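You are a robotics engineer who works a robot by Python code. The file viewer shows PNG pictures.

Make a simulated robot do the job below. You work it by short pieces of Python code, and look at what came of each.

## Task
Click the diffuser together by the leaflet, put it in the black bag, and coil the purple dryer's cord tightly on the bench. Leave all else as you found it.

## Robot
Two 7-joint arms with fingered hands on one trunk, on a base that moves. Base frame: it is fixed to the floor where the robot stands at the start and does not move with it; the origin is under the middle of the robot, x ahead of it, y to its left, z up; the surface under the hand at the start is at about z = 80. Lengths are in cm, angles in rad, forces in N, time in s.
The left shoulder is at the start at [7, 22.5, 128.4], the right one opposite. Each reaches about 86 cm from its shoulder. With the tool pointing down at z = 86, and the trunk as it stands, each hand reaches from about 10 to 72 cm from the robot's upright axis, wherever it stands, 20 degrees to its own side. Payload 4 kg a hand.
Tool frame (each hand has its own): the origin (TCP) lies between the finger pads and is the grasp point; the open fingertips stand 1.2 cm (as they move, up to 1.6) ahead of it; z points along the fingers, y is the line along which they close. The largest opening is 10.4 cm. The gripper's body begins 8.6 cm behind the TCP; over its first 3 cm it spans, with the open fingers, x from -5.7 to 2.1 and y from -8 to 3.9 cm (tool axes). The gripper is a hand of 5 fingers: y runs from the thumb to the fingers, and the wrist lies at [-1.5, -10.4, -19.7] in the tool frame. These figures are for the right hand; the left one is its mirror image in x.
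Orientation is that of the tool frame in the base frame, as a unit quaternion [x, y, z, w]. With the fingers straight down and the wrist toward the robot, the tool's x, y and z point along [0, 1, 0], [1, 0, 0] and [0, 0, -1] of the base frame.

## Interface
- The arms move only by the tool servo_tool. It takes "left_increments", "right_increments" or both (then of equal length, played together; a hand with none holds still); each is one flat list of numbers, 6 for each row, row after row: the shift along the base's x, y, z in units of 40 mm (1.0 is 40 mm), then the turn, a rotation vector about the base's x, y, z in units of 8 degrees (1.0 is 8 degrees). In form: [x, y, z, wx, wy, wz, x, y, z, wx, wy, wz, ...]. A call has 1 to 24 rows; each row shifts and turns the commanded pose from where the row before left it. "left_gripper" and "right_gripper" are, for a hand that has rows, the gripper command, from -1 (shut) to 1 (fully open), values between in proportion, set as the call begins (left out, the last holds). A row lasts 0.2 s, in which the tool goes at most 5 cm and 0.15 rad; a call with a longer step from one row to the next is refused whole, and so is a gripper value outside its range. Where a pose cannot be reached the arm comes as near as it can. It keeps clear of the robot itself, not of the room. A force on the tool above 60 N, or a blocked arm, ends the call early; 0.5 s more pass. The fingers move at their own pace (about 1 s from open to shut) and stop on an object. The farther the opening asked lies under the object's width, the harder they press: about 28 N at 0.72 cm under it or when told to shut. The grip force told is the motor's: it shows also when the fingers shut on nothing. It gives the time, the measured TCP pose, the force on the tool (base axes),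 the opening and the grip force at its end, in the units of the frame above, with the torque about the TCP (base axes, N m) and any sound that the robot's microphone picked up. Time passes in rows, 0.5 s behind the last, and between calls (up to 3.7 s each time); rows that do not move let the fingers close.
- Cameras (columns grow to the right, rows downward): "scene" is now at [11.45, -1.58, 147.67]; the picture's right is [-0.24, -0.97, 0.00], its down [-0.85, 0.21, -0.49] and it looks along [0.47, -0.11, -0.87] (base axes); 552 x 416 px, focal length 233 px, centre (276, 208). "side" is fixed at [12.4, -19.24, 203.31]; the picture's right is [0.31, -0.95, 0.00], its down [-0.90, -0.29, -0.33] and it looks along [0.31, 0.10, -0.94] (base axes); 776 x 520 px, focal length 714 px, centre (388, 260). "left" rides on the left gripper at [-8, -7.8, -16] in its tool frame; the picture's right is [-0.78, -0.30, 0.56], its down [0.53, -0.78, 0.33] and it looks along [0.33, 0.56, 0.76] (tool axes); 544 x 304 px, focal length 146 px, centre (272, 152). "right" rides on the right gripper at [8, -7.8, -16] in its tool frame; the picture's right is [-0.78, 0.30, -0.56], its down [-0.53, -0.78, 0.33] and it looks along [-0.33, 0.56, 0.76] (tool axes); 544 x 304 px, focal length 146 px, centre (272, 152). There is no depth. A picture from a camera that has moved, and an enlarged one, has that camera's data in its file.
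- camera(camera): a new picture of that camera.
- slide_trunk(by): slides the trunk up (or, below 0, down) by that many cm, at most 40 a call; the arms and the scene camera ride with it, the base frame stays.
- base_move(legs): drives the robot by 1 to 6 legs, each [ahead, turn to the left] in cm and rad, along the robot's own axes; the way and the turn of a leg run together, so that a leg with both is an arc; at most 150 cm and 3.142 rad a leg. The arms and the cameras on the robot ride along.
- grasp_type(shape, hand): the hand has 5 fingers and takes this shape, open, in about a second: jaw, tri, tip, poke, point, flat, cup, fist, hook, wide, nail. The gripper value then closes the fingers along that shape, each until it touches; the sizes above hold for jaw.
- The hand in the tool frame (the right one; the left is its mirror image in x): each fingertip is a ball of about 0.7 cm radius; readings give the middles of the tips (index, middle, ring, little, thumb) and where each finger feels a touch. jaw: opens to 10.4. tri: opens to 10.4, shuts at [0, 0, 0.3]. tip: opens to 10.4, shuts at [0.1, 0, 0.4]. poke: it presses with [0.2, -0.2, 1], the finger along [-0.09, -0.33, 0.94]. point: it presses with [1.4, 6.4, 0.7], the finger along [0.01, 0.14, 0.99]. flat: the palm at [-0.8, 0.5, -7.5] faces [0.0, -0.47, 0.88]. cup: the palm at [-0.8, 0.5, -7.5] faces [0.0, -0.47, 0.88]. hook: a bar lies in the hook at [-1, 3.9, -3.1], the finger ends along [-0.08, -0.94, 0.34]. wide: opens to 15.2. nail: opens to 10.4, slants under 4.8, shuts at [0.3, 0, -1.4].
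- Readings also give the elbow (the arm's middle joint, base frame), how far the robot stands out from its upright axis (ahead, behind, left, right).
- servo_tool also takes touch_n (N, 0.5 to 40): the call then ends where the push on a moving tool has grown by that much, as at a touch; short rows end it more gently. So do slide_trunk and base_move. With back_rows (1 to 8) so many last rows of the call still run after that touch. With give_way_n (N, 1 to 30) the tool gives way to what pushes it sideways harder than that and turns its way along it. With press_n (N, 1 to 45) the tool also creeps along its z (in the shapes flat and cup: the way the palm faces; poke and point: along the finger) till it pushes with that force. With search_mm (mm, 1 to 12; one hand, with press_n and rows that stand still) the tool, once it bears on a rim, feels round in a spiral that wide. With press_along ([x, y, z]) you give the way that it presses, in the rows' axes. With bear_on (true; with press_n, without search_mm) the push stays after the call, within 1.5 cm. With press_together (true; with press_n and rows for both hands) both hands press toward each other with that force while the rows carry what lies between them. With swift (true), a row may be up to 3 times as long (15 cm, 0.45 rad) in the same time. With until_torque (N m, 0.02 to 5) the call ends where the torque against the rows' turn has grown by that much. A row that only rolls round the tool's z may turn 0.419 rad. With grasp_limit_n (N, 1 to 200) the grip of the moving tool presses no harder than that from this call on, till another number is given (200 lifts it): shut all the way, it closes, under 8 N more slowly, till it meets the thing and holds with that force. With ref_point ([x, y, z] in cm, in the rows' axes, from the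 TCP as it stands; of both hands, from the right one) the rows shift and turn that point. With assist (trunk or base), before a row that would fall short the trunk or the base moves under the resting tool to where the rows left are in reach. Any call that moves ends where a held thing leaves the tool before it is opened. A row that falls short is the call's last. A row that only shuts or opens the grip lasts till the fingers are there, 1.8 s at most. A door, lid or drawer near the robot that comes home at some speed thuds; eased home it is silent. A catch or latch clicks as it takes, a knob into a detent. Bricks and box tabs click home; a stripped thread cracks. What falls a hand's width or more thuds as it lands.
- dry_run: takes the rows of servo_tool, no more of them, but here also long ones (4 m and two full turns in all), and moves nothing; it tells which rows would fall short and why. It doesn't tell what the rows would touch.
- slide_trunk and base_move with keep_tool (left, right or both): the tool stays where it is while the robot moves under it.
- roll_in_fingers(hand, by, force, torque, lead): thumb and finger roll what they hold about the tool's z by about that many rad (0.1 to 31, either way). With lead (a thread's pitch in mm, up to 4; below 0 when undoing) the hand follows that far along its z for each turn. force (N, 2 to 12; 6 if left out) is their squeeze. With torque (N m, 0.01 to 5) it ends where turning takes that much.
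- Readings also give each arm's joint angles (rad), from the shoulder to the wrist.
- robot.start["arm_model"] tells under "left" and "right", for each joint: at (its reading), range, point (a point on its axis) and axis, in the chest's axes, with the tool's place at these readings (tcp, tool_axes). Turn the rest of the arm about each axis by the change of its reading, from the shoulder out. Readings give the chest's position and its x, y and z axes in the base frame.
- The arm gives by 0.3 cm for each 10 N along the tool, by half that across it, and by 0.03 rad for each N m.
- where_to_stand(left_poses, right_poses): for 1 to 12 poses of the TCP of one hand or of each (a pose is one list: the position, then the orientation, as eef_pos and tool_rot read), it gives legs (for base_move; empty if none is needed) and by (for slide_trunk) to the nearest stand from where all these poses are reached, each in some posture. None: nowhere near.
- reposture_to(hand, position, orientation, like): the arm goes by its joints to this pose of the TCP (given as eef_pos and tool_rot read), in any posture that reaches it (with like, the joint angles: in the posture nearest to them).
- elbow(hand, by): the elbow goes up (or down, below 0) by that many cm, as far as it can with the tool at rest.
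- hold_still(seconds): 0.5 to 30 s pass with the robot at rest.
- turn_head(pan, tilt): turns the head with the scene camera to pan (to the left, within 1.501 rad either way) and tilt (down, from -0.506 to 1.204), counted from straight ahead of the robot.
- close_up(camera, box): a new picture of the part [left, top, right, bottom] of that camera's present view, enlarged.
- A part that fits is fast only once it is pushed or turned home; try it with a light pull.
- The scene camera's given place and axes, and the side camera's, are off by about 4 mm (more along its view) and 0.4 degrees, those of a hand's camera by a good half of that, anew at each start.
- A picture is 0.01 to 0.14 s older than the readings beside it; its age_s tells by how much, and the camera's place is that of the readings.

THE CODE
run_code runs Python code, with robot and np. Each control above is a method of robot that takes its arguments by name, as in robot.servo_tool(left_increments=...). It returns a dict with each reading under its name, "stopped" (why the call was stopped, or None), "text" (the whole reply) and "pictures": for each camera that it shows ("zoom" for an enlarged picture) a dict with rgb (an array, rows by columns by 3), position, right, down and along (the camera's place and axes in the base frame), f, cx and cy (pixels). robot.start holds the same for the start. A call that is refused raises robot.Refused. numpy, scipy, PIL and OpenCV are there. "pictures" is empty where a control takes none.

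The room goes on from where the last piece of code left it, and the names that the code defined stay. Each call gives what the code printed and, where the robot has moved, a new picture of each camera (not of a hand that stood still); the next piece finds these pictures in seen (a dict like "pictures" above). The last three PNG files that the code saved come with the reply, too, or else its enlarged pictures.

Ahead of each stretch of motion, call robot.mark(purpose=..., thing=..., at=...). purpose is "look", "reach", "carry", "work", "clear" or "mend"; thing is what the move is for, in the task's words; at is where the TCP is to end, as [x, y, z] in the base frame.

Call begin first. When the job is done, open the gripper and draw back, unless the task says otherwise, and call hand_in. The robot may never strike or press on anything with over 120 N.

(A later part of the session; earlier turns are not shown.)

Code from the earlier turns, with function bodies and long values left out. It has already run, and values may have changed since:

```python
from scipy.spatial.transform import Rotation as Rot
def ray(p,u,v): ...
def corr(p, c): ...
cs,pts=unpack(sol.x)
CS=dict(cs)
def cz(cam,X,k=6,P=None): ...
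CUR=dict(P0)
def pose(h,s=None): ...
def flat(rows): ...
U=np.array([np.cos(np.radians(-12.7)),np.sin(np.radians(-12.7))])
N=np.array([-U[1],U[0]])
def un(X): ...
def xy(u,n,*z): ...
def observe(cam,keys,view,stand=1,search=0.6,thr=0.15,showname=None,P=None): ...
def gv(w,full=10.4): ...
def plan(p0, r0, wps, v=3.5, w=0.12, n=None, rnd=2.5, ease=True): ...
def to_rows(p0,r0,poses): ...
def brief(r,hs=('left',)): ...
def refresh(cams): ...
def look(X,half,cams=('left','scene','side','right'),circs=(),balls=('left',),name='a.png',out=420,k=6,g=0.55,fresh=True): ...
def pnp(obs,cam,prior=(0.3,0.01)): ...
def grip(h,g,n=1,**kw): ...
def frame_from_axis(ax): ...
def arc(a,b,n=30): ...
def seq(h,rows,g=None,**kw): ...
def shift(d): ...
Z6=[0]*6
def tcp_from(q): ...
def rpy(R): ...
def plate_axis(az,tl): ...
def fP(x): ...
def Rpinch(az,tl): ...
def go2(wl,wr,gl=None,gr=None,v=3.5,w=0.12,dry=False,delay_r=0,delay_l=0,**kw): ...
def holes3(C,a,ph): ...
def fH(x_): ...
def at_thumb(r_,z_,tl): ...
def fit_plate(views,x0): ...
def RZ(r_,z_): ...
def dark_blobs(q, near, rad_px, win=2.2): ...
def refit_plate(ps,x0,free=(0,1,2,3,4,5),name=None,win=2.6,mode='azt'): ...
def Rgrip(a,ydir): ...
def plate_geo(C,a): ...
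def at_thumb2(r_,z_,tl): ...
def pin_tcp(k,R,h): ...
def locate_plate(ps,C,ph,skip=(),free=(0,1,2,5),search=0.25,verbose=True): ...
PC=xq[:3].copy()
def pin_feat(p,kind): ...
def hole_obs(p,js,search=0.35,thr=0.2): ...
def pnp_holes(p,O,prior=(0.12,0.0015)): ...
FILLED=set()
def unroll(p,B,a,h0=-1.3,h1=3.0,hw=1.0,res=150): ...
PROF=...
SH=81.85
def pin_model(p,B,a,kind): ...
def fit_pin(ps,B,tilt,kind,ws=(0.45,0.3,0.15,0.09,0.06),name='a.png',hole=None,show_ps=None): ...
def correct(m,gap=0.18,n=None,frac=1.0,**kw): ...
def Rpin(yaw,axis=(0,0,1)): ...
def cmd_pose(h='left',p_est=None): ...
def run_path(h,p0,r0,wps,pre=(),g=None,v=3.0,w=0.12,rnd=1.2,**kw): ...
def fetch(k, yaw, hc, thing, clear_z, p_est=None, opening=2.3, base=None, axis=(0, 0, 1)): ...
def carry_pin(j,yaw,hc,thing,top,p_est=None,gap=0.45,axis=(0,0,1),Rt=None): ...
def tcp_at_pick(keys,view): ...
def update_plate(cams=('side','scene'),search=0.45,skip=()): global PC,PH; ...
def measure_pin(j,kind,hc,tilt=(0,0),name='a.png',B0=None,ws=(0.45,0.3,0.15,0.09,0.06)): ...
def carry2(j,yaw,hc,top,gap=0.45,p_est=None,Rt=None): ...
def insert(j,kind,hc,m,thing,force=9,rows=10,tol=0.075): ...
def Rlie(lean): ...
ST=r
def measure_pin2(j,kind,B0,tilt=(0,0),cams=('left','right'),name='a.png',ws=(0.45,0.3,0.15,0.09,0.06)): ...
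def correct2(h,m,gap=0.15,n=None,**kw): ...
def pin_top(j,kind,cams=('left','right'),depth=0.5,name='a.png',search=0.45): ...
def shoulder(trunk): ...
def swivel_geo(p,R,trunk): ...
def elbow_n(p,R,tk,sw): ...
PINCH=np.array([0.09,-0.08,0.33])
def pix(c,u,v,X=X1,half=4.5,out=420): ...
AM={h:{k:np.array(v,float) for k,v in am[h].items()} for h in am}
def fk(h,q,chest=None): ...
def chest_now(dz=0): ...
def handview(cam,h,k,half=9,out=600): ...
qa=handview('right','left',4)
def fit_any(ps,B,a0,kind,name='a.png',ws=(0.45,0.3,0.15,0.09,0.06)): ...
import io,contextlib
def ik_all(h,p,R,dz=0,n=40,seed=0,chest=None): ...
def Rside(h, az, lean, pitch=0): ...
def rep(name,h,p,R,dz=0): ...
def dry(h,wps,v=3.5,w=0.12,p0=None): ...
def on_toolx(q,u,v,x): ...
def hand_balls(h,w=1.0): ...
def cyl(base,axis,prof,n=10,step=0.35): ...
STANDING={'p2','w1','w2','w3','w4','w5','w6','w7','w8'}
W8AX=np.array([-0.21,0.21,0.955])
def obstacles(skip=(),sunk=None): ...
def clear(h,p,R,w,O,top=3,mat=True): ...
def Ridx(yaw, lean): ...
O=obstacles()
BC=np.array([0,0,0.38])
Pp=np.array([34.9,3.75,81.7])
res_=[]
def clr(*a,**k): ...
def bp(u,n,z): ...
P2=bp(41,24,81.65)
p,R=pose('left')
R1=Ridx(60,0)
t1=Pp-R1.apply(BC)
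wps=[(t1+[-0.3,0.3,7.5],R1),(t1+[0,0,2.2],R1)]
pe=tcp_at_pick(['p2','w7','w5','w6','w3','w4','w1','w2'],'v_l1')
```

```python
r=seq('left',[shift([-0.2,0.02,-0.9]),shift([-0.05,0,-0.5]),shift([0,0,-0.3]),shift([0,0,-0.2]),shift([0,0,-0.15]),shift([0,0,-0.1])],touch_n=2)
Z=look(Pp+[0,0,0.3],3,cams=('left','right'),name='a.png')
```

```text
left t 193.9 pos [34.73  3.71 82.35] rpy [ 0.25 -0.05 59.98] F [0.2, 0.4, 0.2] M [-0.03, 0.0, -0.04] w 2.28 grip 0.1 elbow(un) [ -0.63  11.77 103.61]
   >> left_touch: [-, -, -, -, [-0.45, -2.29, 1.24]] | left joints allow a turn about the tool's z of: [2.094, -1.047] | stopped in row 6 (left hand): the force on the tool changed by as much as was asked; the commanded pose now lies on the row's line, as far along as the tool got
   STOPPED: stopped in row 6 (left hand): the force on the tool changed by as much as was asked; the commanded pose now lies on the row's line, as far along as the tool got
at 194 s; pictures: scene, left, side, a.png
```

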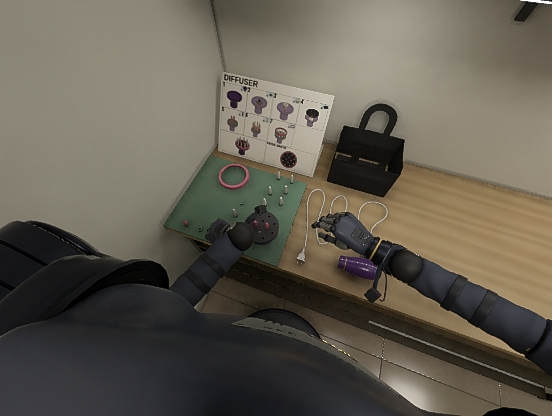

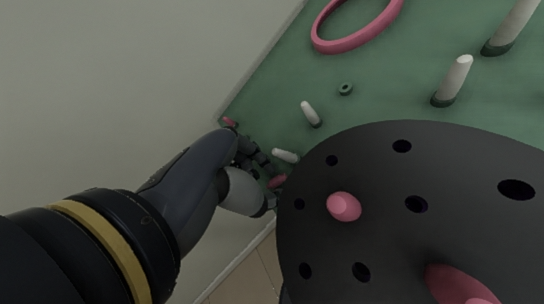

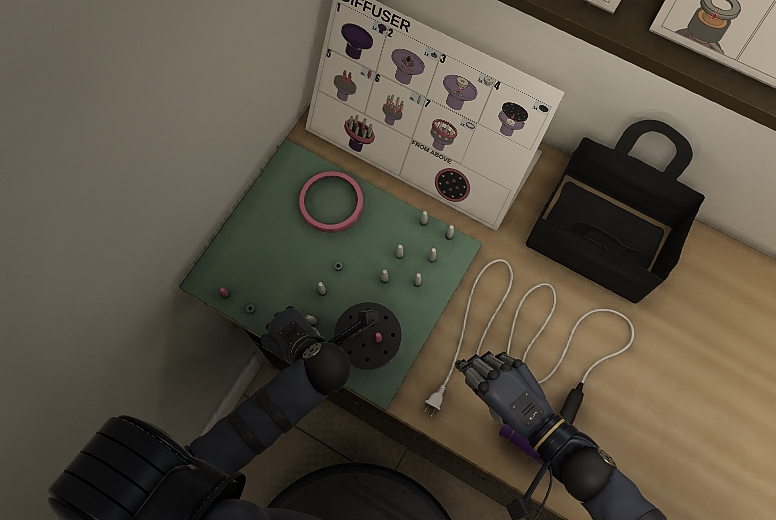

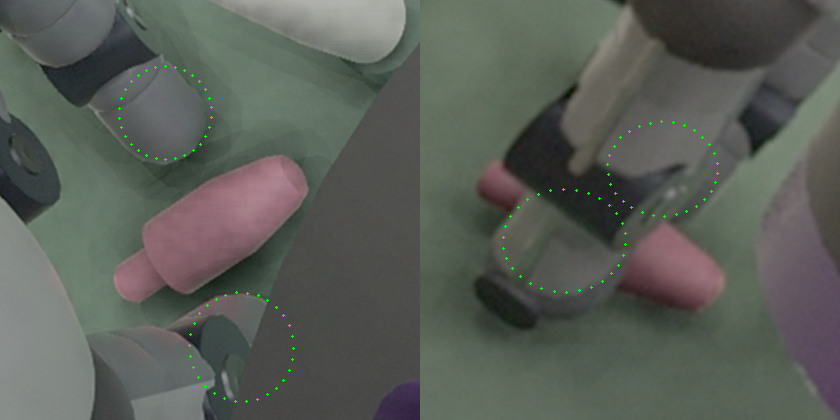

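```python
r=grip('left',-1,5,grasp_limit_n=5,press_n=2)
print([l for l in r['text'].split('\n') if 'left_finger' in l])
Z=look(Pp+[0,0,0.3],3,cams=('left','right'),name='a.png')
```

```text
left t 196.2 pos [34.76  3.74 82.39] rpy [ 0.17 -0.19 59.98] F [0.4, 0.7, 2.6] M [-0.01, -0.01, -0.01] w 0.49 grip 5.3 elbow(un) [ -0.63  11.77 103.61]
   >> left_mean force: [0.05, -0.21, 2.2] | left_touch: [[-0.14, 0.58, 0.61], -, -, -, [0.07, -0.59, 0.63]] | right_mean force: [-0.1, -0.13, -0.01] | left joints allow a turn about the tool's z of: [2.094, -1.047]
['left_finger_force: 5.3', 'left_fingertips: [[-0.14, 1.01, 0.42], [0.85, -0.24, -5.57], [2.5, -0.6, -6.32], [3.61, -0.56, -6.85], [-0.05, -1.1, 0.4]]']
at 196 s; pictures: scene, left, side, a.png
```

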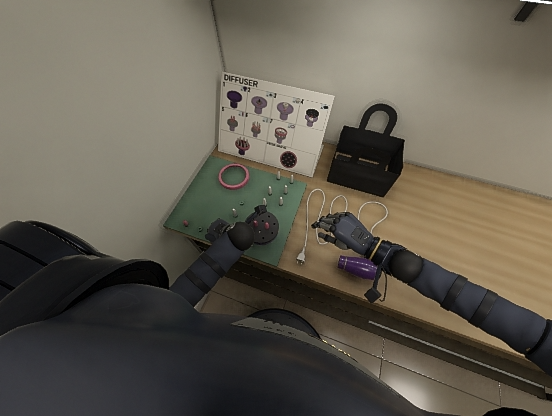

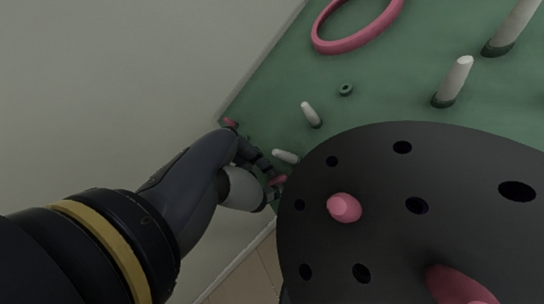

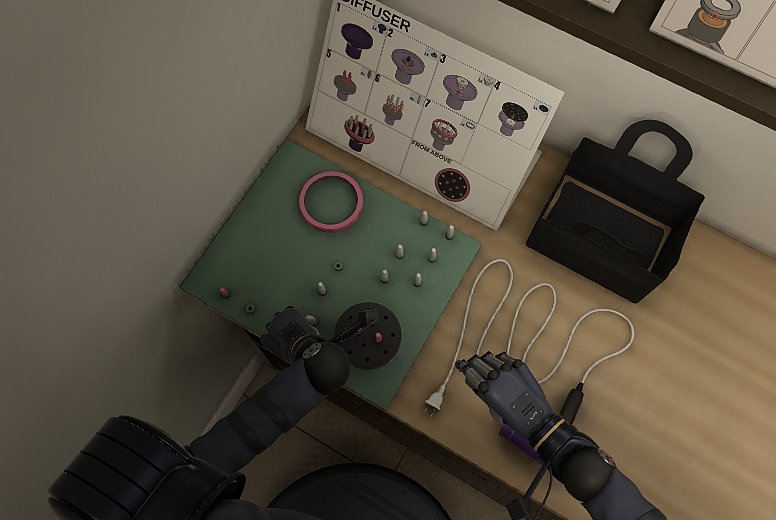

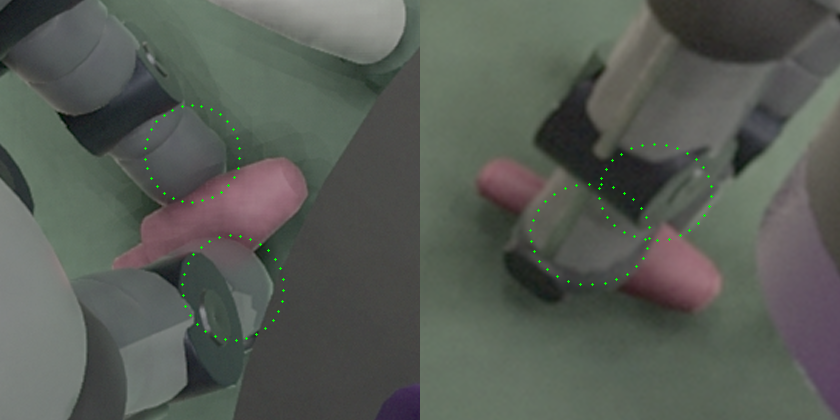

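```python
p,R=pose('left'); off=np.array([0.17,-0.04,0]); u0=un(p+off); print(u0)
def pin_clear(p,R,O):
    C=np.array([p+R.apply([s,0,0.8]) for s in np.linspace(-1.2,1.3,6)])
    return min((round(float(np.linalg.norm(C[:,None]-v[None],axis=2).min()-0.58),2),k) for k,v in O.items())
def Wp(u,n,yw): return (bp(u,n,p[2])-off,Ridx(yw,0))
wps=[Wp(33.7,13.0,60),Wp(35.2,15.0,58),Wp(37.2,18.3,42),Wp(39.3,21.5,12),Wp(41,24,-30)]
PL=plan(p,R,wps,1.6,0.11,None,0.8)
for a,b in PL: print(un(a+off)[:2],clr('left',a+off,b,1.0,O,top=2,mat=False),pin_clear(a+off,b,O))
print(robot.dry_run(left_increments=flat(to_rows(p,R,PL)))['text'])
```

```text
[33.26 11.29 82.39]
[33.43 11.95] [('w8', 1.51, [-0.4, 2.5, -2.3]), ('hw8', 2.17, [0.0, 1.1, 0.4])] (1.17, 'hw8')
[33.99 13.35] [('hp4', 1.23, [-0.1, 1.5, -0.2]), ('w8', 1.66, [-0.1, -2.4, -2.8])] (1.08, 'hw8')
[34.88 14.58] [('w8', 0.65, [-0.2, -2.7, -3.5]), ('hp4', 0.95, [0.0, 1.1, 0.4])] (0.67, 'hp4')
[35.69 15.81] [('w8', 0.48, [-0.2, -2.7, -3.5]), ('hp4', 1.45, [0.0, 1.1, 0.4])] (0.04, 'hp4')
[36.44 17.05] [('w8', 1.26, [-0.2, -2.9, -4.2]), ('hp4', 1.3, [0.0, -1.2, 0.3])] (0.82, 'hp4')
[37.14 18.2 ] [('hp4', 1.73, [0.0, -1.5, -0.5]), ('w8', 2.27, [-0.2, -2.9, -4.2])] (2.12, 'hp4')
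[37.62 18.93] [('hp4', 2.11, [0.0, -1.5, -0.5]), ('w8', 3.05, [-0.3, -3.2, -4.9])] (2.92, 'hp3')
[38.04 19.57] [('hp4', 2.63, [0.0, -1.5, -0.5]), ('w8', 3.81, [-0.3, -3.2, -4.9])] (2.95, 'hp3')
[38.46 20.21] [('hp4', 3.19, [0.0, -1.9, -1.4]), ('hp3', 3.65, [0.0, -1.5, -0.5])] (3.22, 'hp3')
[38.88 20.85] [('hp3', 3.49, [0.0, -1.5, -0.5]), ('hp4', 3.8, [0.0, -1.9, -1.4])] (3.66, 'hp3')
[39.27 21.46] [('hp3', 3.48, [0.0, -1.9, -1.4]), ('hp4', 4.41, [-0.1, -2.2, -2.1])] (4.14, 'hp3')
[39.54 21.85] [('hp3', 3.51, [0.0, -1.9, -1.4]), ('hp4', 4.88, [-0.1, -2.2, -2.1])] (4.57, 'hp3')
[39.78 22.21] [('hp3', 3.61, [0.0, -1.9, -1.4]), ('hp4', 5.36, [-0.1, -2.2, -2.1])] (4.99, 'hp3')
[40.03 22.57] [('hp3', 3.76, [0.0, -1.9, -1.4]), ('p2', 5.81, [-0.2, -2.7, -3.5])] (5.41, 'hp3')
[40.27 22.93] [('hp3', 3.97, [-0.1, -2.2, -2.1]), ('p2', 5.47, [-0.2, -2.7, -3.5])] (5.69, 'hp3')
[40.51 23.28] [('hp3', 4.25, [-0.1, -2.2, -2.1]), ('p2', 5.18, [-0.2, -2.9, -4.2])] (5.83, 'hp3')
[40.76 23.64] [('hp3', 4.61, [-0.1, -2.2, -2.1]), ('p2', 4.95, [-0.2, -2.9, -4.2])] (5.94, 'hp3')
[40.93 23.89] [('p2', 4.84, [-0.2, -2.9, -4.2]), ('hp3', 4.9, [-0.1, -2.2, -2.1])] (6.02, 'hp3')
[41. 24.] [('p2', 4.81, [-0.2, -2.9, -4.2]), ('hp3', 5.03, [-0.1, -2.2, -2.1])] (6.07, 'hp3')
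every row is in reach
left fingertips at the last pose, as now bent (base frame): [[46.0, 13.9, 81.8], [45.3, 15.3, 87.8], [45.9, 17.0, 88.6], [46.5, 17.9, 89.1], [44.2, 15.1, 81.9]]
at 196 s; pictures: scene, side
```

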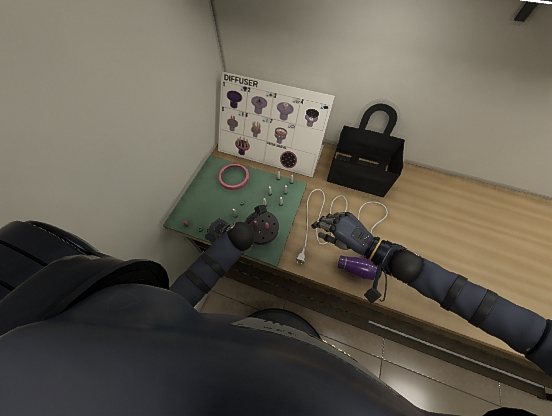

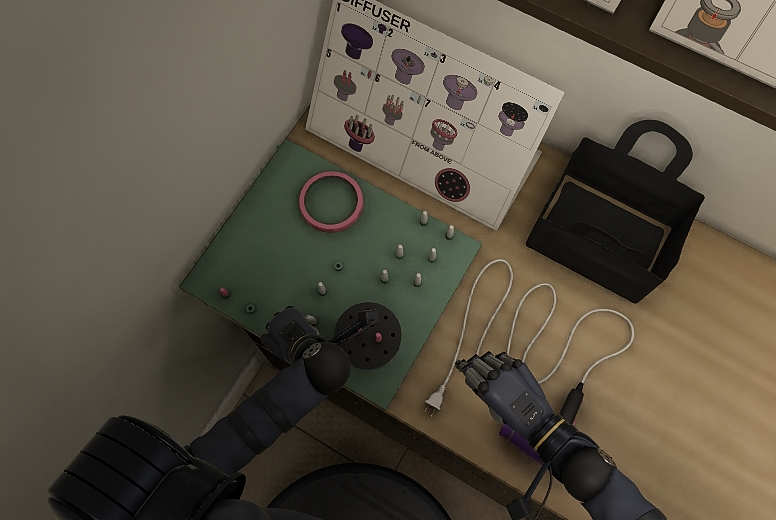

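```python
Os={k:O[k] for k in('w8','hw8','hp4','hp3')}
def pin_clear(p,R,O):
    ss=np.array([-1.2,-0.7,-0.2,0.3,0.8,1.35]); rr=np.array([0.45,0.55,0.6,0.68,0.35,0.33])
    C=np.array([p+R.apply([s,0,0.8]) for s in ss])
    return min(float((np.linalg.norm(C[:,None]-v[None],axis=2)-rr[:,None]).min()) for k,v in O.items())
def mk(x): return [Wp(*x[0:3]),Wp(*x[3:6]),Wp(*x[6:9]),Wp(41,24,-30)]
def sc(x):
    PL=plan(p,R,mk(x),0.8,0.055,None,0.8)[:18]
    return min(min(clear('left',a+off,b,1.0,Os,top=1,mat=False)[0][1][0],pin_clear(a+off,b,Os)) for a,b in PL)
x=np.array([34.0,13.0,55,35.8,14.8,38,37.4,17.5,22.]); best=sc(x); rng=np.random.default_rng(1); print(best)
for i in range(70):
    y=x+rng.normal(size=9)*np.tile([0.25,0.25,4],3)*(rng.random(9)<0.5); s=sc(y)
    if s>best: x,best=y,s
print(x,best)
if best>0.6:
    robot.mark(purpose='mend',thing='fallen pink pin: slide it to a free spot',at=list(map(float,Wp(41,24,-30)[0])))
    rows=to_rows(p,R,plan(p,R,mk(x),1.4,0.11,None,0.8)); print(len(rows))
    rows=np.array(rows); rows[0,2]+=0.1/4
    r=seq('left',rows[:-5].tolist()); rest=rows[-5:]
    print(r['stands out'],[l for l in r['text'].split('\n') if 'left_finger' in l])
    Z=look(pose('left')[0],4,cams=('left','side'),name='a.png')
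```

```text
0.65
[33.54 12.68 55.   36.04 15.07 30.12 37.31 17.41 38.16] 0.8518773831960627
20
left t 199.6 pos [42.81 11.69 82.46] rpy [0.   0.16 1.78] F [-0.6, -0.3, 1.6] M [0.01, 0.03, 0.0] w 0.4 grip 5.1 elbow(un) [  1.89  30.2  113.61]
   >> left_touch: [[-0.14, 0.47, 0.64], -, -, -, [0.0, -0.56, 0.64]] | left joints allow a turn about the tool's z of: [0.698, -3.84] | the left forearm leant on something, up to 19 N | stops so far: 1 | stopped in row 15 (left hand): the arm was blocked (forearm on something outside); the commanded pose is now the measured one
   STOPPED: stopped in row 15 (left hand): the arm was blocked (forearm on something outside); the commanded pose is now the measured one
[45.0, 27.0, 55.0, 51.9] ['left_finger_force: 5.1', 'left_fingertips: [[-0.13, 0.92, 0.4], [0.77, -0.29, -5.65], [2.51, -0.47, -6.38], [3.61, -0.56, -6.85], [-0.05, -1.1, 0.4]]']
at 200 s; pictures: scene, left, side, a.png
```

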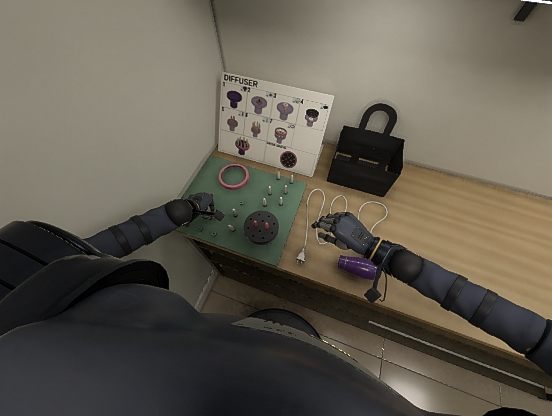

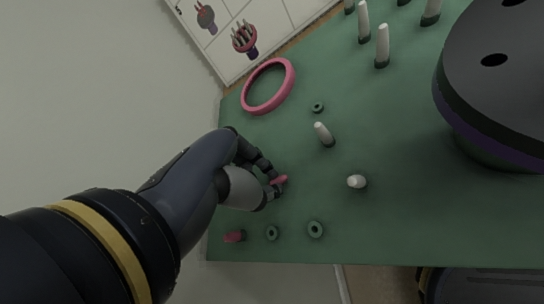

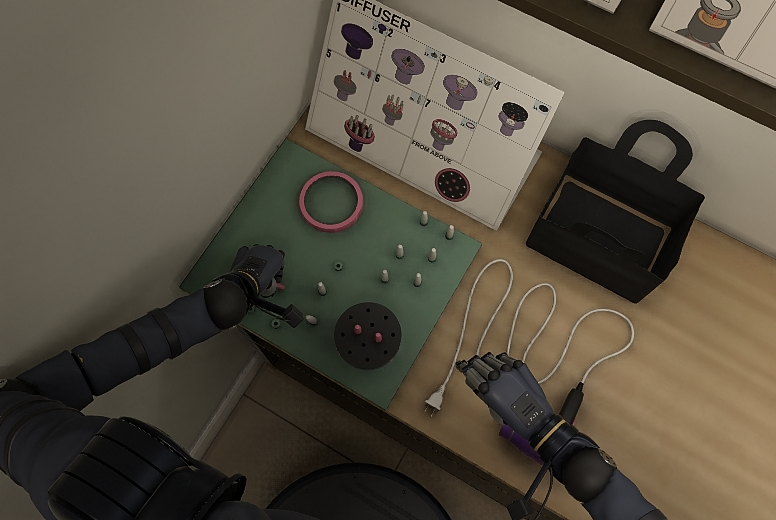

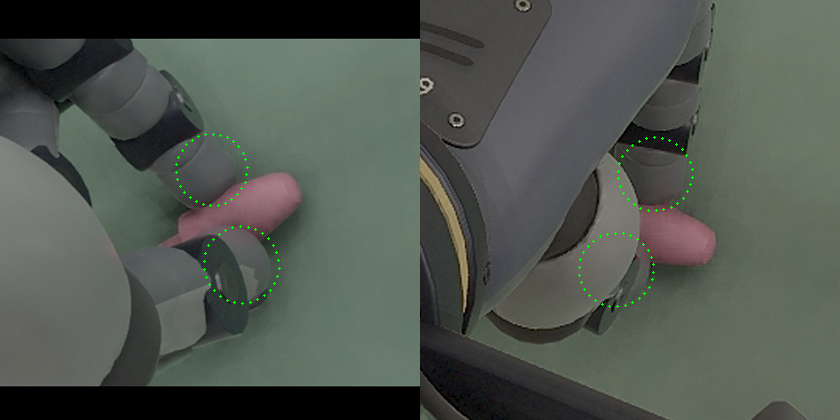

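```python
print(ST['text']); q_bad=np.array(ST['left_joint angles'])
robot.mark(purpose='mend',thing='left elbow away from the wall',at=list(map(float,pose('left')[0])))
r=robot.elbow(hand='left',by=-10); ST=r; brief(r); print(r['left_joint angles'],r['stands out'])
```

```text
time_s: 199.6
left_eef_pos: [42.81, 11.69, 82.46]
left_tool_rot: [0.696, 0.718, -0.001, -0.001]
left_wrist_force: [-0.6, -0.3, 1.6]
left_moment: [0.01, 0.03, 0.0]
left_gripper_width: 0.4
left_finger_force: 5.1
left_shape: tip
left_fingertips: [[-0.13, 0.92, 0.4], [0.77, -0.29, -5.65], [2.51, -0.47, -6.38], [3.61, -0.56, -6.85], [-0.05, -1.1, 0.4]]
left_touch: [[-0.14, 0.47, 0.64], -, -, -, [0.0, -0.56, 0.64]]
left_joint angles: [-0.283, 0.866, -0.319, 1.813, 0.147, -0.782, 0.972]
left_elbow: [8.48, 29.05, 113.61]
right_eef_pos: [34.79, -24.27, 96.8]
right_tool_rot: [0.238, 0.893, 0.369, 0.1]
right_wrist_force: [0.5, -0.8, 0.4]
right_moment: [0.02, -0.01, 0.02]
right_gripper_width: 2.18
right_finger_force: 0.2
right_shape: tip
right_fingertips: [[-0.02, 1.8, 0.43], [-0.75, -0.39, -4.67], [-2.49, -0.72, -5.42], [-3.6, -0.78, -6.17], [0.01, -1.81, 0.32]]
right_joint angles: [0.648, 0.803, -1.471, 1.813, 0.244, 0.264, 0.501]
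right_elbow: [7.26, -64.83, 115.89]
left joints allow a turn about the tool's z of: [0.698, -3.84]
the left forearm leant on something, up to 19 N
trunk travel left (down, up): [-84.9, 9.1]
robot x, y, heading: [-4.51, -16.52, -0.22]
stands out: [45.0, 27.0, 55.0, 51.9]
chest position: [-4.54, -16.62, 135.39]
chest axes: [[0.9761, -0.2173, 0.0003], [0.2173, 0.9761, 0.0011], [-0.0005, -0.001, 1.0]]
head pan, tilt: [0.351, 1.051]
stops so far: 1
stopped in row 15 (left hand): the arm was blocked (forearm on something outside); the commanded pose is now the measured one
left t 201.2 pos [42.74 11.81 82.38] rpy [-0.08  0.24  1.78] F [1.5, -0.8, 0.0] M [-0.01, -0.01, 0.01] w 0.57 grip 5.4 elbow(un) [ -1.67  13.31 104.36]
   >> left_touch: [[-0.15, 0.51, 0.57], -, -, -, [-0.08, -0.47, 0.65]] | the left forearm leant on something, up to 6 N | stops so far: 1
[-0.305, 0.229, 0.258, 1.815, 0.244, -0.927, 0.079] [45.0, 27.0, 44.6, 51.7]
at 201 s; pictures: scene, side
```

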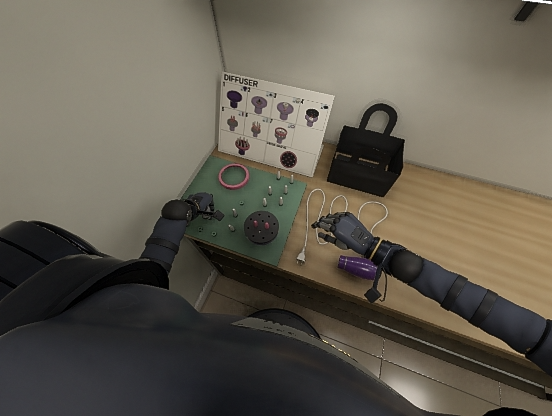

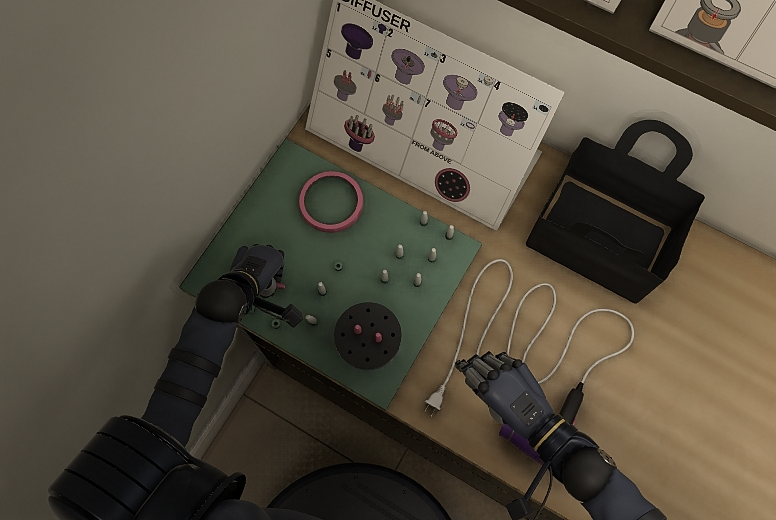

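```python
def ik_step(h,q,p,R,ch,W=None,its=12):
    A=AM[h]; lo,hi=A['range'].T; Rm=R.as_matrix(); q=np.array(q,float); W=np.ones(7) if W is None else np.array(W)
    for it in range(its):
        T,Rt,P,AX=fk(h,q,ch); e=np.concatenate([(p-T)/30,Rot.from_matrix(Rm@Rt.T).as_rotvec()])
        if np.linalg.norm(e)<2e-4: break
        J=np.vstack([np.cross(AX,T-P).T/30,AX.T]); dq=(J*W).T@np.linalg.solve((J*W)@J.T+1e-5*np.eye(6),e); q=np.clip(q+dq,lo,hi)
    return q
def null_scan(h,q,p,R,ch,steps=60,d=0.05):
    out=[]
    for sg in(1,-1):
        qq=np.array(q,float); prev=None; L=[]
        for i in range(steps):
            T,Rt,P,AX=fk(h,qq,ch); J=np.vstack([np.cross(AX,T-P).T/30,AX.T]); nv=np.linalg.svd(J)[2][-1]
            if prev is None: nv=nv*np.sign(nv[1])*sg
            elif nv@prev<0: nv=-nv
            prev=nv; qq=ik_step(h,qq+d*nv,p,R,ch); T,Rt,P,AX=fk(h,qq,ch)
            if np.linalg.norm(T-p)>0.1: break
            L.append((qq.copy(),un(P[3])))
        out.append(L)
    return out[1][::-1]+out[0]
ch=chest_now()
# posture at the pinch
qs=ik_step('left',[-0.32,0.2,-0.3,1.89,-0.6,-1.5,1.6],p,R,ch,its=30)
S=null_scan('left',qs,p,R,ch); q0=min(S,key=lambda s:np.linalg.norm(s[1]-[-0.63,11.77,103.61]))[0]; print(q0)
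PL=plan(p,R,mk(x),1.4,0.11,None,0.8)[:15]
q=q0.copy()
for a,b in PL: q=ik_step('left',q,a,b,ch)
print('least norm',q,un(fk('left',q,ch)[2][3])); print('real',q_bad)
# the other datum
qa_=np.array([-0.557,0.239,0.391,2.005,0.496,-0.806,-0.147]); qb_=np.array([-0.464,0.227,0.216,2.334,0.213,-1.162,0.143])
Ta,Ra,_,_=fk('left',qa_,ch); Tb,Rb,_,_=fk('left',qb_,ch); q=qa_.copy()
for a,b in plan(Ta,Rot.from_matrix(Ra),[(Tb,Rot.from_matrix(Rb))],1,0.1): q=ik_step('left',q,a,b,ch)
print('least norm',q,'real',qb_)
q=qb_.copy()
for a,b in plan(Tb,Rot.from_matrix(Rb),[(t1+[-0.3,0.3,7.5],R1),(p,R)],1,0.1): q=ik_step('left',q,a,b,ch)
print('least norm',q,'real',q0)
```

```text
[-0.28  0.2  -0.29  1.91 -0.54 -1.6   1.58]
least norm [-0.26  0.95 -0.36  1.78  0.25 -0.66  0.87] [  2.82  31.8  115.65]
real [-0.28  0.87 -0.32  1.81  0.15 -0.78  0.97]
least norm [-0.44  0.11  0.27  2.33  0.22 -1.19  0.01] real [-0.46  0.23  0.22  2.33  0.21 -1.16  0.14]
least norm [-0.31 -0.37  0.17  1.91 -0.87 -1.2   1.11] real [-0.28  0.2  -0.29  1.91 -0.54 -1.6   1.58]
at 201 s; pictures: none, as the robot has not moved
```

```python
def sim_arm(h,poses,q=None,ch=None,j2min=0.22):
    ch=ch or chest_now(); q=np.array(ST[h+'_joint angles'] if q is None else q,float); E=[]
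    for a,b in poses:
        q=ik_step(h,q,a,b,ch)
        for it in range(12):
            if q[1]>=j2min-0.005: break
            T,Rt,P,AX=fk(h,q,ch); J=np.vstack([np.cross(AX,T-P).T/30,AX.T]); nv=np.linalg.svd(J)[2][-1]
            if abs(nv[1])<0.1: break
            q=ik_step(h,q+np.clip((j2min-q[1])/nv[1],-0.1,0.1)*nv,a,b,ch)
        T,Rt,P,AX=fk(h,q,ch); E.append([*un(P[3]),np.linalg.norm(T-a)])
    return q,np.array(E)
p,R=pose('left')
def stage(q,p0,R0_,wps,name):
    q,E=sim_arm('left',plan(p0,R0_,wps,1.5,0.06),q); print(name,'max n',E[:,1].max().round(1),'end',E[-1],q); return q
for (u,n,yw) in[(41,24,-30),(41,23,-20),(40.5,23.5,-25),(39.5,22.5,-30)]:
    print(u,n,yw)
    P2=bp(u,n,81.7); q=stage(None,p,R,[(bp(u,n,p[2]),Ridx(yw,0))],'slide')
    R2=Ridx(yw,55); q=stage(q,bp(u,n,p[2]),Ridx(yw,0),[(P2-R2.apply(BC),R2)],'lean'); print(clr('left',P2-R2.apply(BC),R2,1.8,O))
    R3=Ridx(-12,-35); q=stage(q,P2,R2,[(P2+[0,0,6],R2),(pts['g10']+[0,3,7],R3),(pts['g10']+[0,0,2.5],R3)],'carry')
```

```text
41 24 -30
slide max n 25.4 end [  1.44  25.38 109.39   0.  ] [-0.26  0.64  0.09  1.59  0.96 -0.8  -0.51]
lean max n 25.2 end [ -3.03  12.61 104.42   0.01] [-0.35  0.22 -0.01  1.66 -0.88 -0.56  0.12]
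[('mat', 1.42, [-8.0, -7.8, -16.0]), ('w7', 1.73, [-0.9, 3.0, -7.7]), ('w8', 2.33, [-0.3, -1.0, -11.0])]
carry max n 18.5 end [ -5.14  13.46 105.34   0.  ] [-0.42  0.24  0.11  2.11  0.8  -1.01  0.13]
41 23 -20
slide max n 22.3 end [  0.44  22.3  107.48   0.  ] [-0.27  0.53  0.14  1.66  0.72 -0.82 -0.28]
lean max n 22.0 end [ -0.76  12.4  103.78   0.  ] [-0.28  0.22 -0.12  1.63 -0.96 -0.81  0.28]
[('w7', 0.53, [-0.7, 1.9, -8.6]), ('mat', 0.99, [-8.0, -7.8, -16.0]), ('w8', 1.37, [-0.6, -2.9, -9.5])]
carry max n 15.4 end [ -5.13  12.86 105.18   0.  ] [-0.42  0.22  0.12  2.11  0.8  -1.02  0.11]
40.5 23.5 -25
slide max n 24.0 end [  0.41  24.03 108.61   0.  ] [-0.29  0.59  0.12  1.64  0.84 -0.8  -0.39]
lean max n 23.8 end [ -2.45  12.51 104.23   0.  ] [-0.33  0.22 -0.06  1.66 -0.94 -0.68  0.22]
[('mat', 1.12, [-8.0, -7.8, -16.0]), ('w7', 1.29, [-0.8, 2.4, -8.2]), ('w8', 1.88, [-0.3, -1.0, -11.0])]
carry max n 17.0 end [ -5.13  12.86 105.18   0.  ] [-0.42  0.22  0.12  2.11  0.8  -1.02  0.11]
39.5 22.5 -30
slide max n 25.0 end [ -0.14  24.98 109.42   0.  ] [-0.31  0.63  0.1   1.66  0.92 -0.79 -0.47]
lean max n 24.7 end [ -4.34  12.53 104.82   0.  ] [-0.39  0.22 -0.05  1.7  -0.93 -0.59  0.18]
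[('w8', 1.14, [-0.5, 0.1, -10.1]), ('w7', 1.28, [-0.9, 3.0, -7.7]), ('mat', 1.46, [-0.5, 3.0, -3.0])]
carry max n 18.7 end [ -5.13  14.23 105.55   0.  ] [-0.43  0.26  0.09  2.11  0.8  -0.99  0.15]
at 201 s; pictures: none, as the robot has not moved
```

```python
p,R=pose('left'); YW=-25
t=bp(40.5,23.5,p[2]+0.03)
robot.mark(purpose='mend',thing='fallen pink pin: slide it to a free spot',at=list(map(float,t)))
r=run_path('left',p,R,[(t,Ridx(YW,0))],v=1.4,w=0.11)
print(r['stands out'],[l for l in r['text'].split('\n') if 'left_finger' in l])
refresh(['left','scene','side'])
with contextlib.redirect_stdout(io.StringIO()): o=observe('left',['p2','w7','w5','w6','w3','w4','w1','w2'],'v_drop',thr=0.2)
xl,e=pnp(o,'left',prior=(0.15,0.002)); pe,Re=tcp_from(corr(o[0]['P'],CS['left']+xl)); print(len(o),e,pe)
dL=np.array([np.sin(np.radians(YW)),-np.cos(np.radians(YW)),0]); X=pe-[0,0,0.8]
ps=[corr(cz('left',X,6),xl),cz('right',X,6),cz('side',X,6)]
BL,aL,inl=fit_any(ps,X-0.75*dL,dL,'p',ws=(0.3,0.15,0.09,0.06))
print(BL,aL,np.degrees(np.arctan2(aL[1],aL[0])),inl,Re.inv().apply(BL-pe))
```

```text
left t 202.7 pos [44.71 14.12 82.57] rpy [  0.25  -0.03 -24.91] F [-0.9, -0.2, 1.5] M [0.01, 0.01, 0.02] w 0.56 grip 4.3 elbow(un) [  0.37  24.1  108.6 ]
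   >> left_touch: [[-0.15, 0.45, 0.66], -, -, -, [0.01, -0.5, 0.62]] | left joints allow a turn about the tool's z of: [2.967, -1.396] | stops so far: 1
[45.9, 27.0, 49.0, 51.8] ['left_finger_force: 4.3', 'left_fingertips: [[-0.17, 0.82, 0.46], [0.77, -0.29, -5.65], [2.51, -0.47, -6.38], [3.61, -0.56, -6.85], [0.01, -0.99, 0.23]]']
5 0.0035624274762085105 [44.69 13.98 82.44]
[45.   14.72 81.57] [-0.43 -0.9  -0.03] -115.25203735240265 [39, 1, 52] [ 0.8  -0.03  0.86]
at 203 s; pictures: scene, left, side, a.png
```

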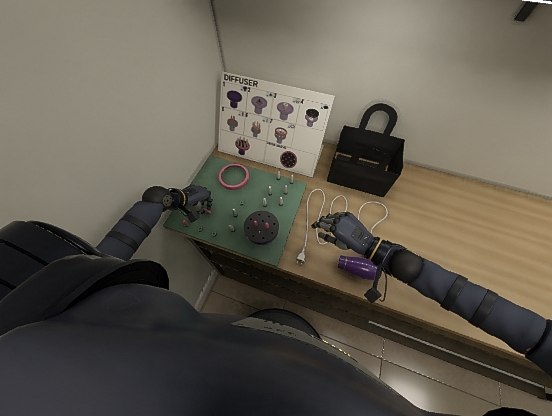

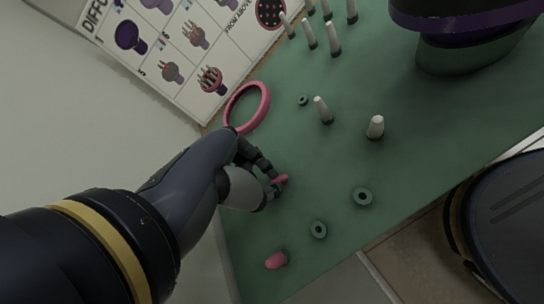

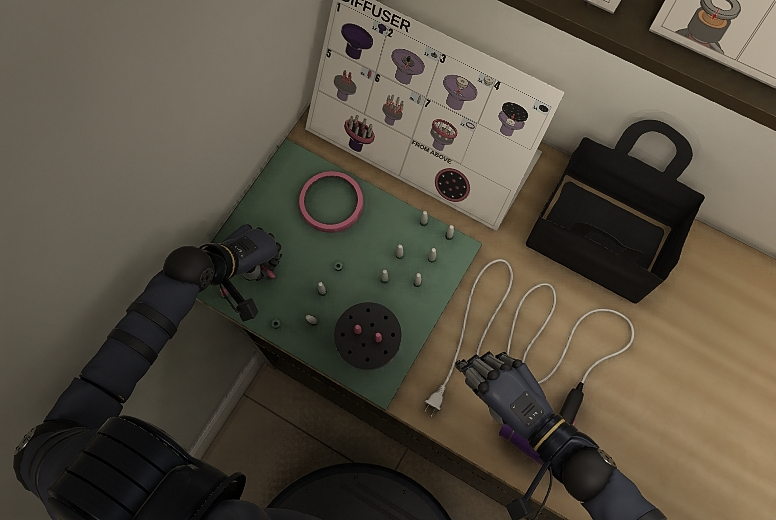

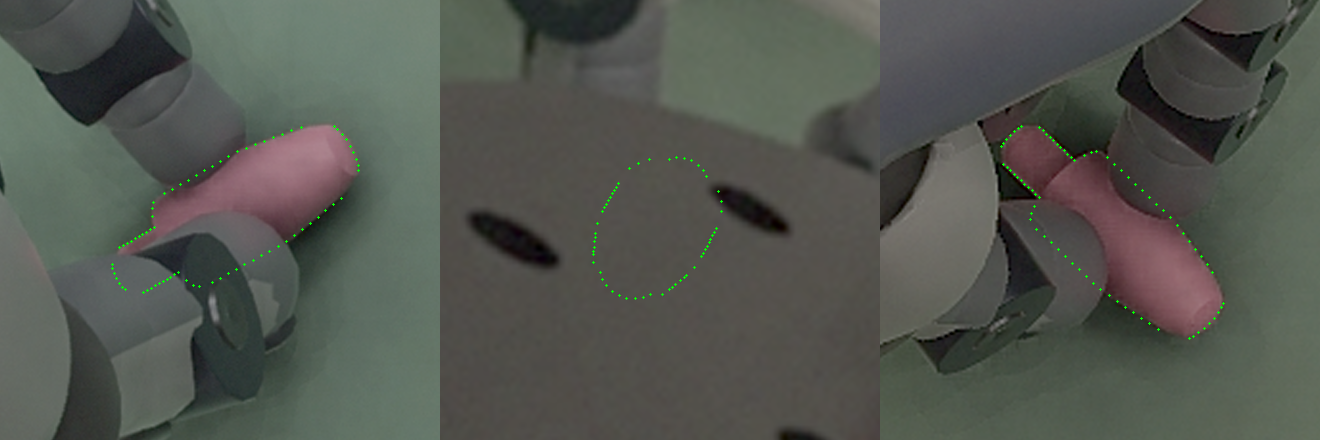

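```python
p,R=pose('left')
Pc=BL+0.95*dL; Pc[2]=82.12
def R2f(l,pitch):
    R_=Ridx(YW,l); Q=Rot.from_rotvec(dL*np.radians(pitch))
    if (Q*R_).apply([0,1,0])[2]>0: Q=Q.inv()
    return Q*R_
wps=[(Pc-R2f(l,4*l/55).apply(PINCH),R2f(l,4*l/55)) for l in(5,18,31,43,55)]
print(clr('left',wps[-1][0]-[0,0,0.35],wps[-1][1],2.0,O))
print(sim_arm('left',plan(pe,R,wps,1.5,0.06))[1][:,1].max())
robot.mark(purpose='mend',thing='fallen pink pin: regrip along it',at=list(map(float,wps[-1][0])))
r=run_path('left',pe,R,wps,pre=[Z6,Z6],g=gv(2.0),v=1.5,w=0.11,rnd=0.3)
refresh(['left','scene','side'])
Z=look(Pc,3,cams=('left','scene','side'),name='a.png')
```

```text
[('w7', 0.88, [-0.8, 2.4, -8.2]), ('mat', 1.21, [-0.5, 3.0, -3.0]), ('w8', 1.85, [-0.6, -2.9, -9.5])]
23.745215530851528
left t 206.6 pos [44.55 13.35 82.2 ] rpy [ 54.82   3.97 -24.75] F [-0.4, 0.0, 0.3] M [0.01, -0.02, -0.03] w 1.96 grip 0.1 elbow(un) [ -1.78  12.58 103.96]
   >> left joints allow a turn about the tool's z of: [4.014, -2.269] | stops so far: 1
at 207 s; pictures: scene, left, side, a.png
```

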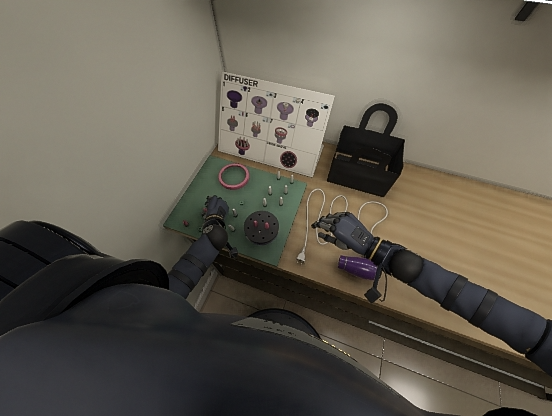

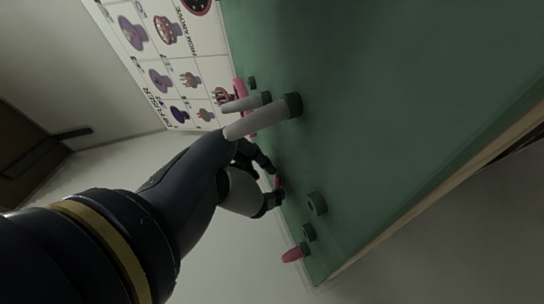

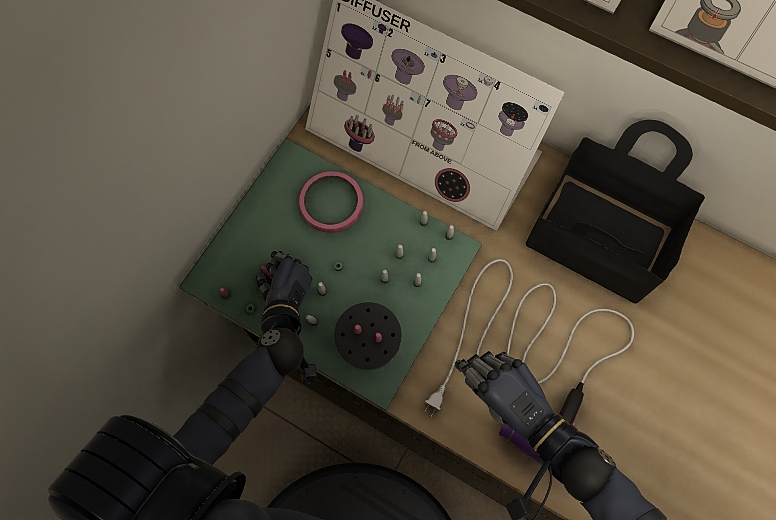

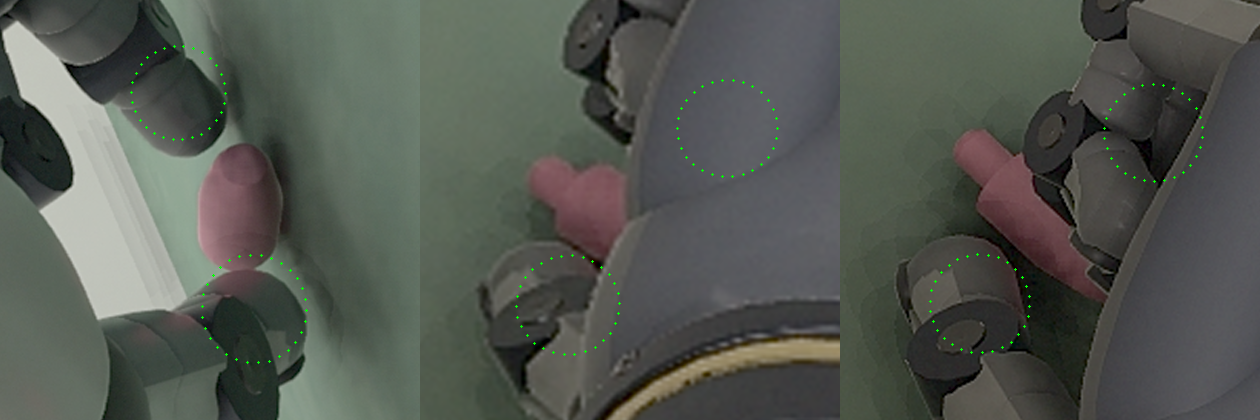

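```python
r=seq('left',[shift([0,0,-0.12])]*5,touch_n=1.5)
r=grip('left',-1,5,grasp_limit_n=5,press_n=2,press_along=[0,0,-1])
print([l for l in r['text'].split('\n') if 'left_finger' in l])
Z=look(Pc,3,cams=('left','scene','side'),name='a.png')
```

```text
left t 207.6 pos [44.56 13.5  82.21] rpy [ 54.68   3.94 -24.77] F [-0.5, 0.0, -0.9] M [-0.01, -0.02, 0.0] w 2.32 grip 0.1 elbow(un) [ -1.78  12.58 103.96]
   >> left joints allow a turn about the tool's z of: [4.014, -2.269] | stops so far: 1 | stopped in row 2 (left hand): the force on the tool changed by as much as was asked; the commanded pose now lies on the row's line, as far along as the tool got
   STOPPED: stopped in row 2 (left hand): the force on the tool changed by as much as was asked; the commanded pose now lies on the row's line, as far along as the tool got
left t 209.9 pos [44.56 13.48 82.25] rpy [ 54.68   3.94 -24.77] F [-0.6, 0.0, 1.6] M [-0.01, 0.0, 0.03] w 0.37 grip 5.0 elbow(un) [ -2.03  12.25 104.3 ]
   >> left_mean force: [0.15, -0.33, 2.35] | left_touch: [[-0.15, 0.46, 0.51], -, -, -, [-0.05, -0.65, 0.48]] | right_mean force: [-0.17, 0.15, 0.01] | left joints allow a turn about the tool's z of: [4.014, -2.269] | stops so far: 1
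['left_finger_force: 5.0', 'left_fingertips: [[-0.09, 1.04, 0.49], [0.81, -0.38, -5.47], [2.54, -0.63, -6.37], [3.66, -0.65, -6.87], [0.11, -1.22, 0.33]]']
at 210 s; pictures: scene, left, side, a.png
```

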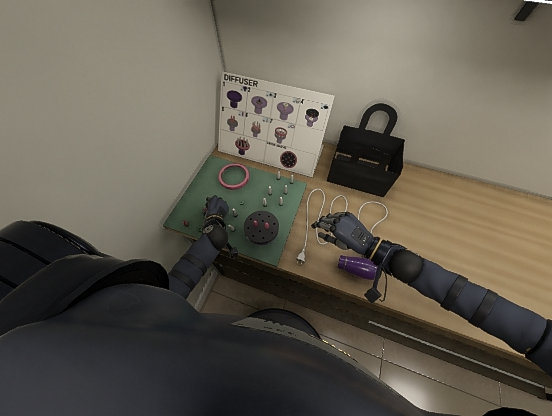

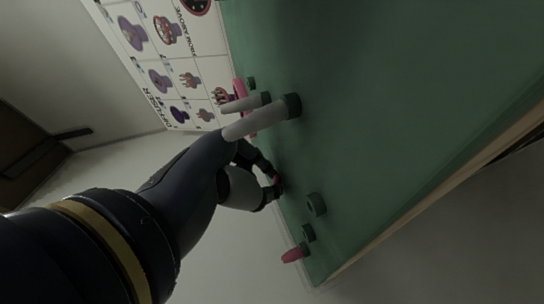

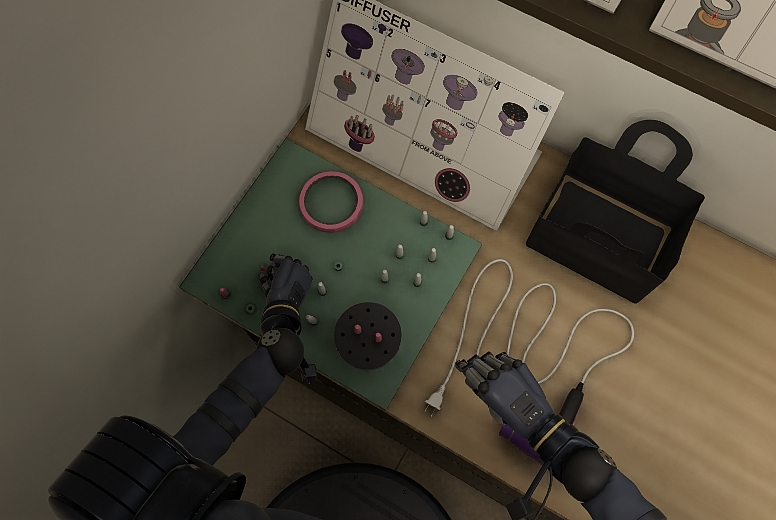

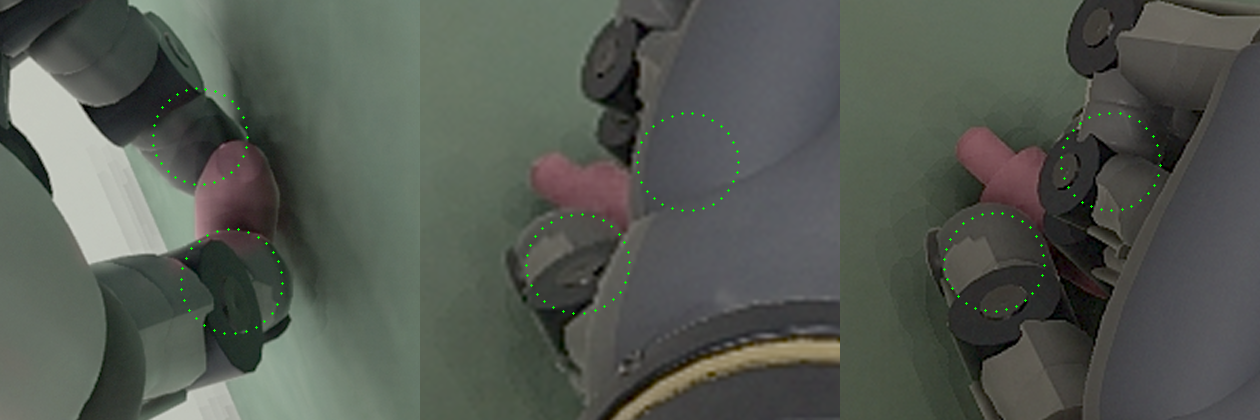

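```python
robot.mark(purpose='carry',thing='pink pin',at=list(map(float,pts['g10']+[0,0,1.3])))
r=seq('left',[shift([0,0,0.3]),shift([0,0,0.4]),shift([0,0,0.2]),Z6,Z6])
print([l for l in r['text'].split('\n') if 'left_finger' in l])
Z=look(Pc+[0,0,0.6],3,cams=('left','scene','side'),name='a.png')
```

```text
left t 211.0 pos [44.62 13.65 82.87] rpy [ 54.73   4.03 -24.73] F [0.1, -0.6, 0.1] M [-0.03, 0.02, 0.0] w 0.32 grip 5.2 elbow(un) [ -1.81  12.47 104.17]
   >> left_mean force: [0.23, -0.11, -0.14] | left_touch: [[-0.22, 0.56, 0.48], -, -, -, [-0.23, -0.78, 0.51]] | right_mean force: [-0.07, -0.16, -0.06] | left joints allow a turn about the tool's z of: [4.189, -2.094] | stops so far: 1
['left_finger_force: 5.2', 'left_fingertips: [[-0.14, 0.92, 0.5], [0.81, -0.38, -5.47], [2.54, -0.63, -6.37], [3.66, -0.65, -6.87], [-0.04, -1.21, 0.34]]']
at 211 s; pictures: scene, left, side, a.png
```

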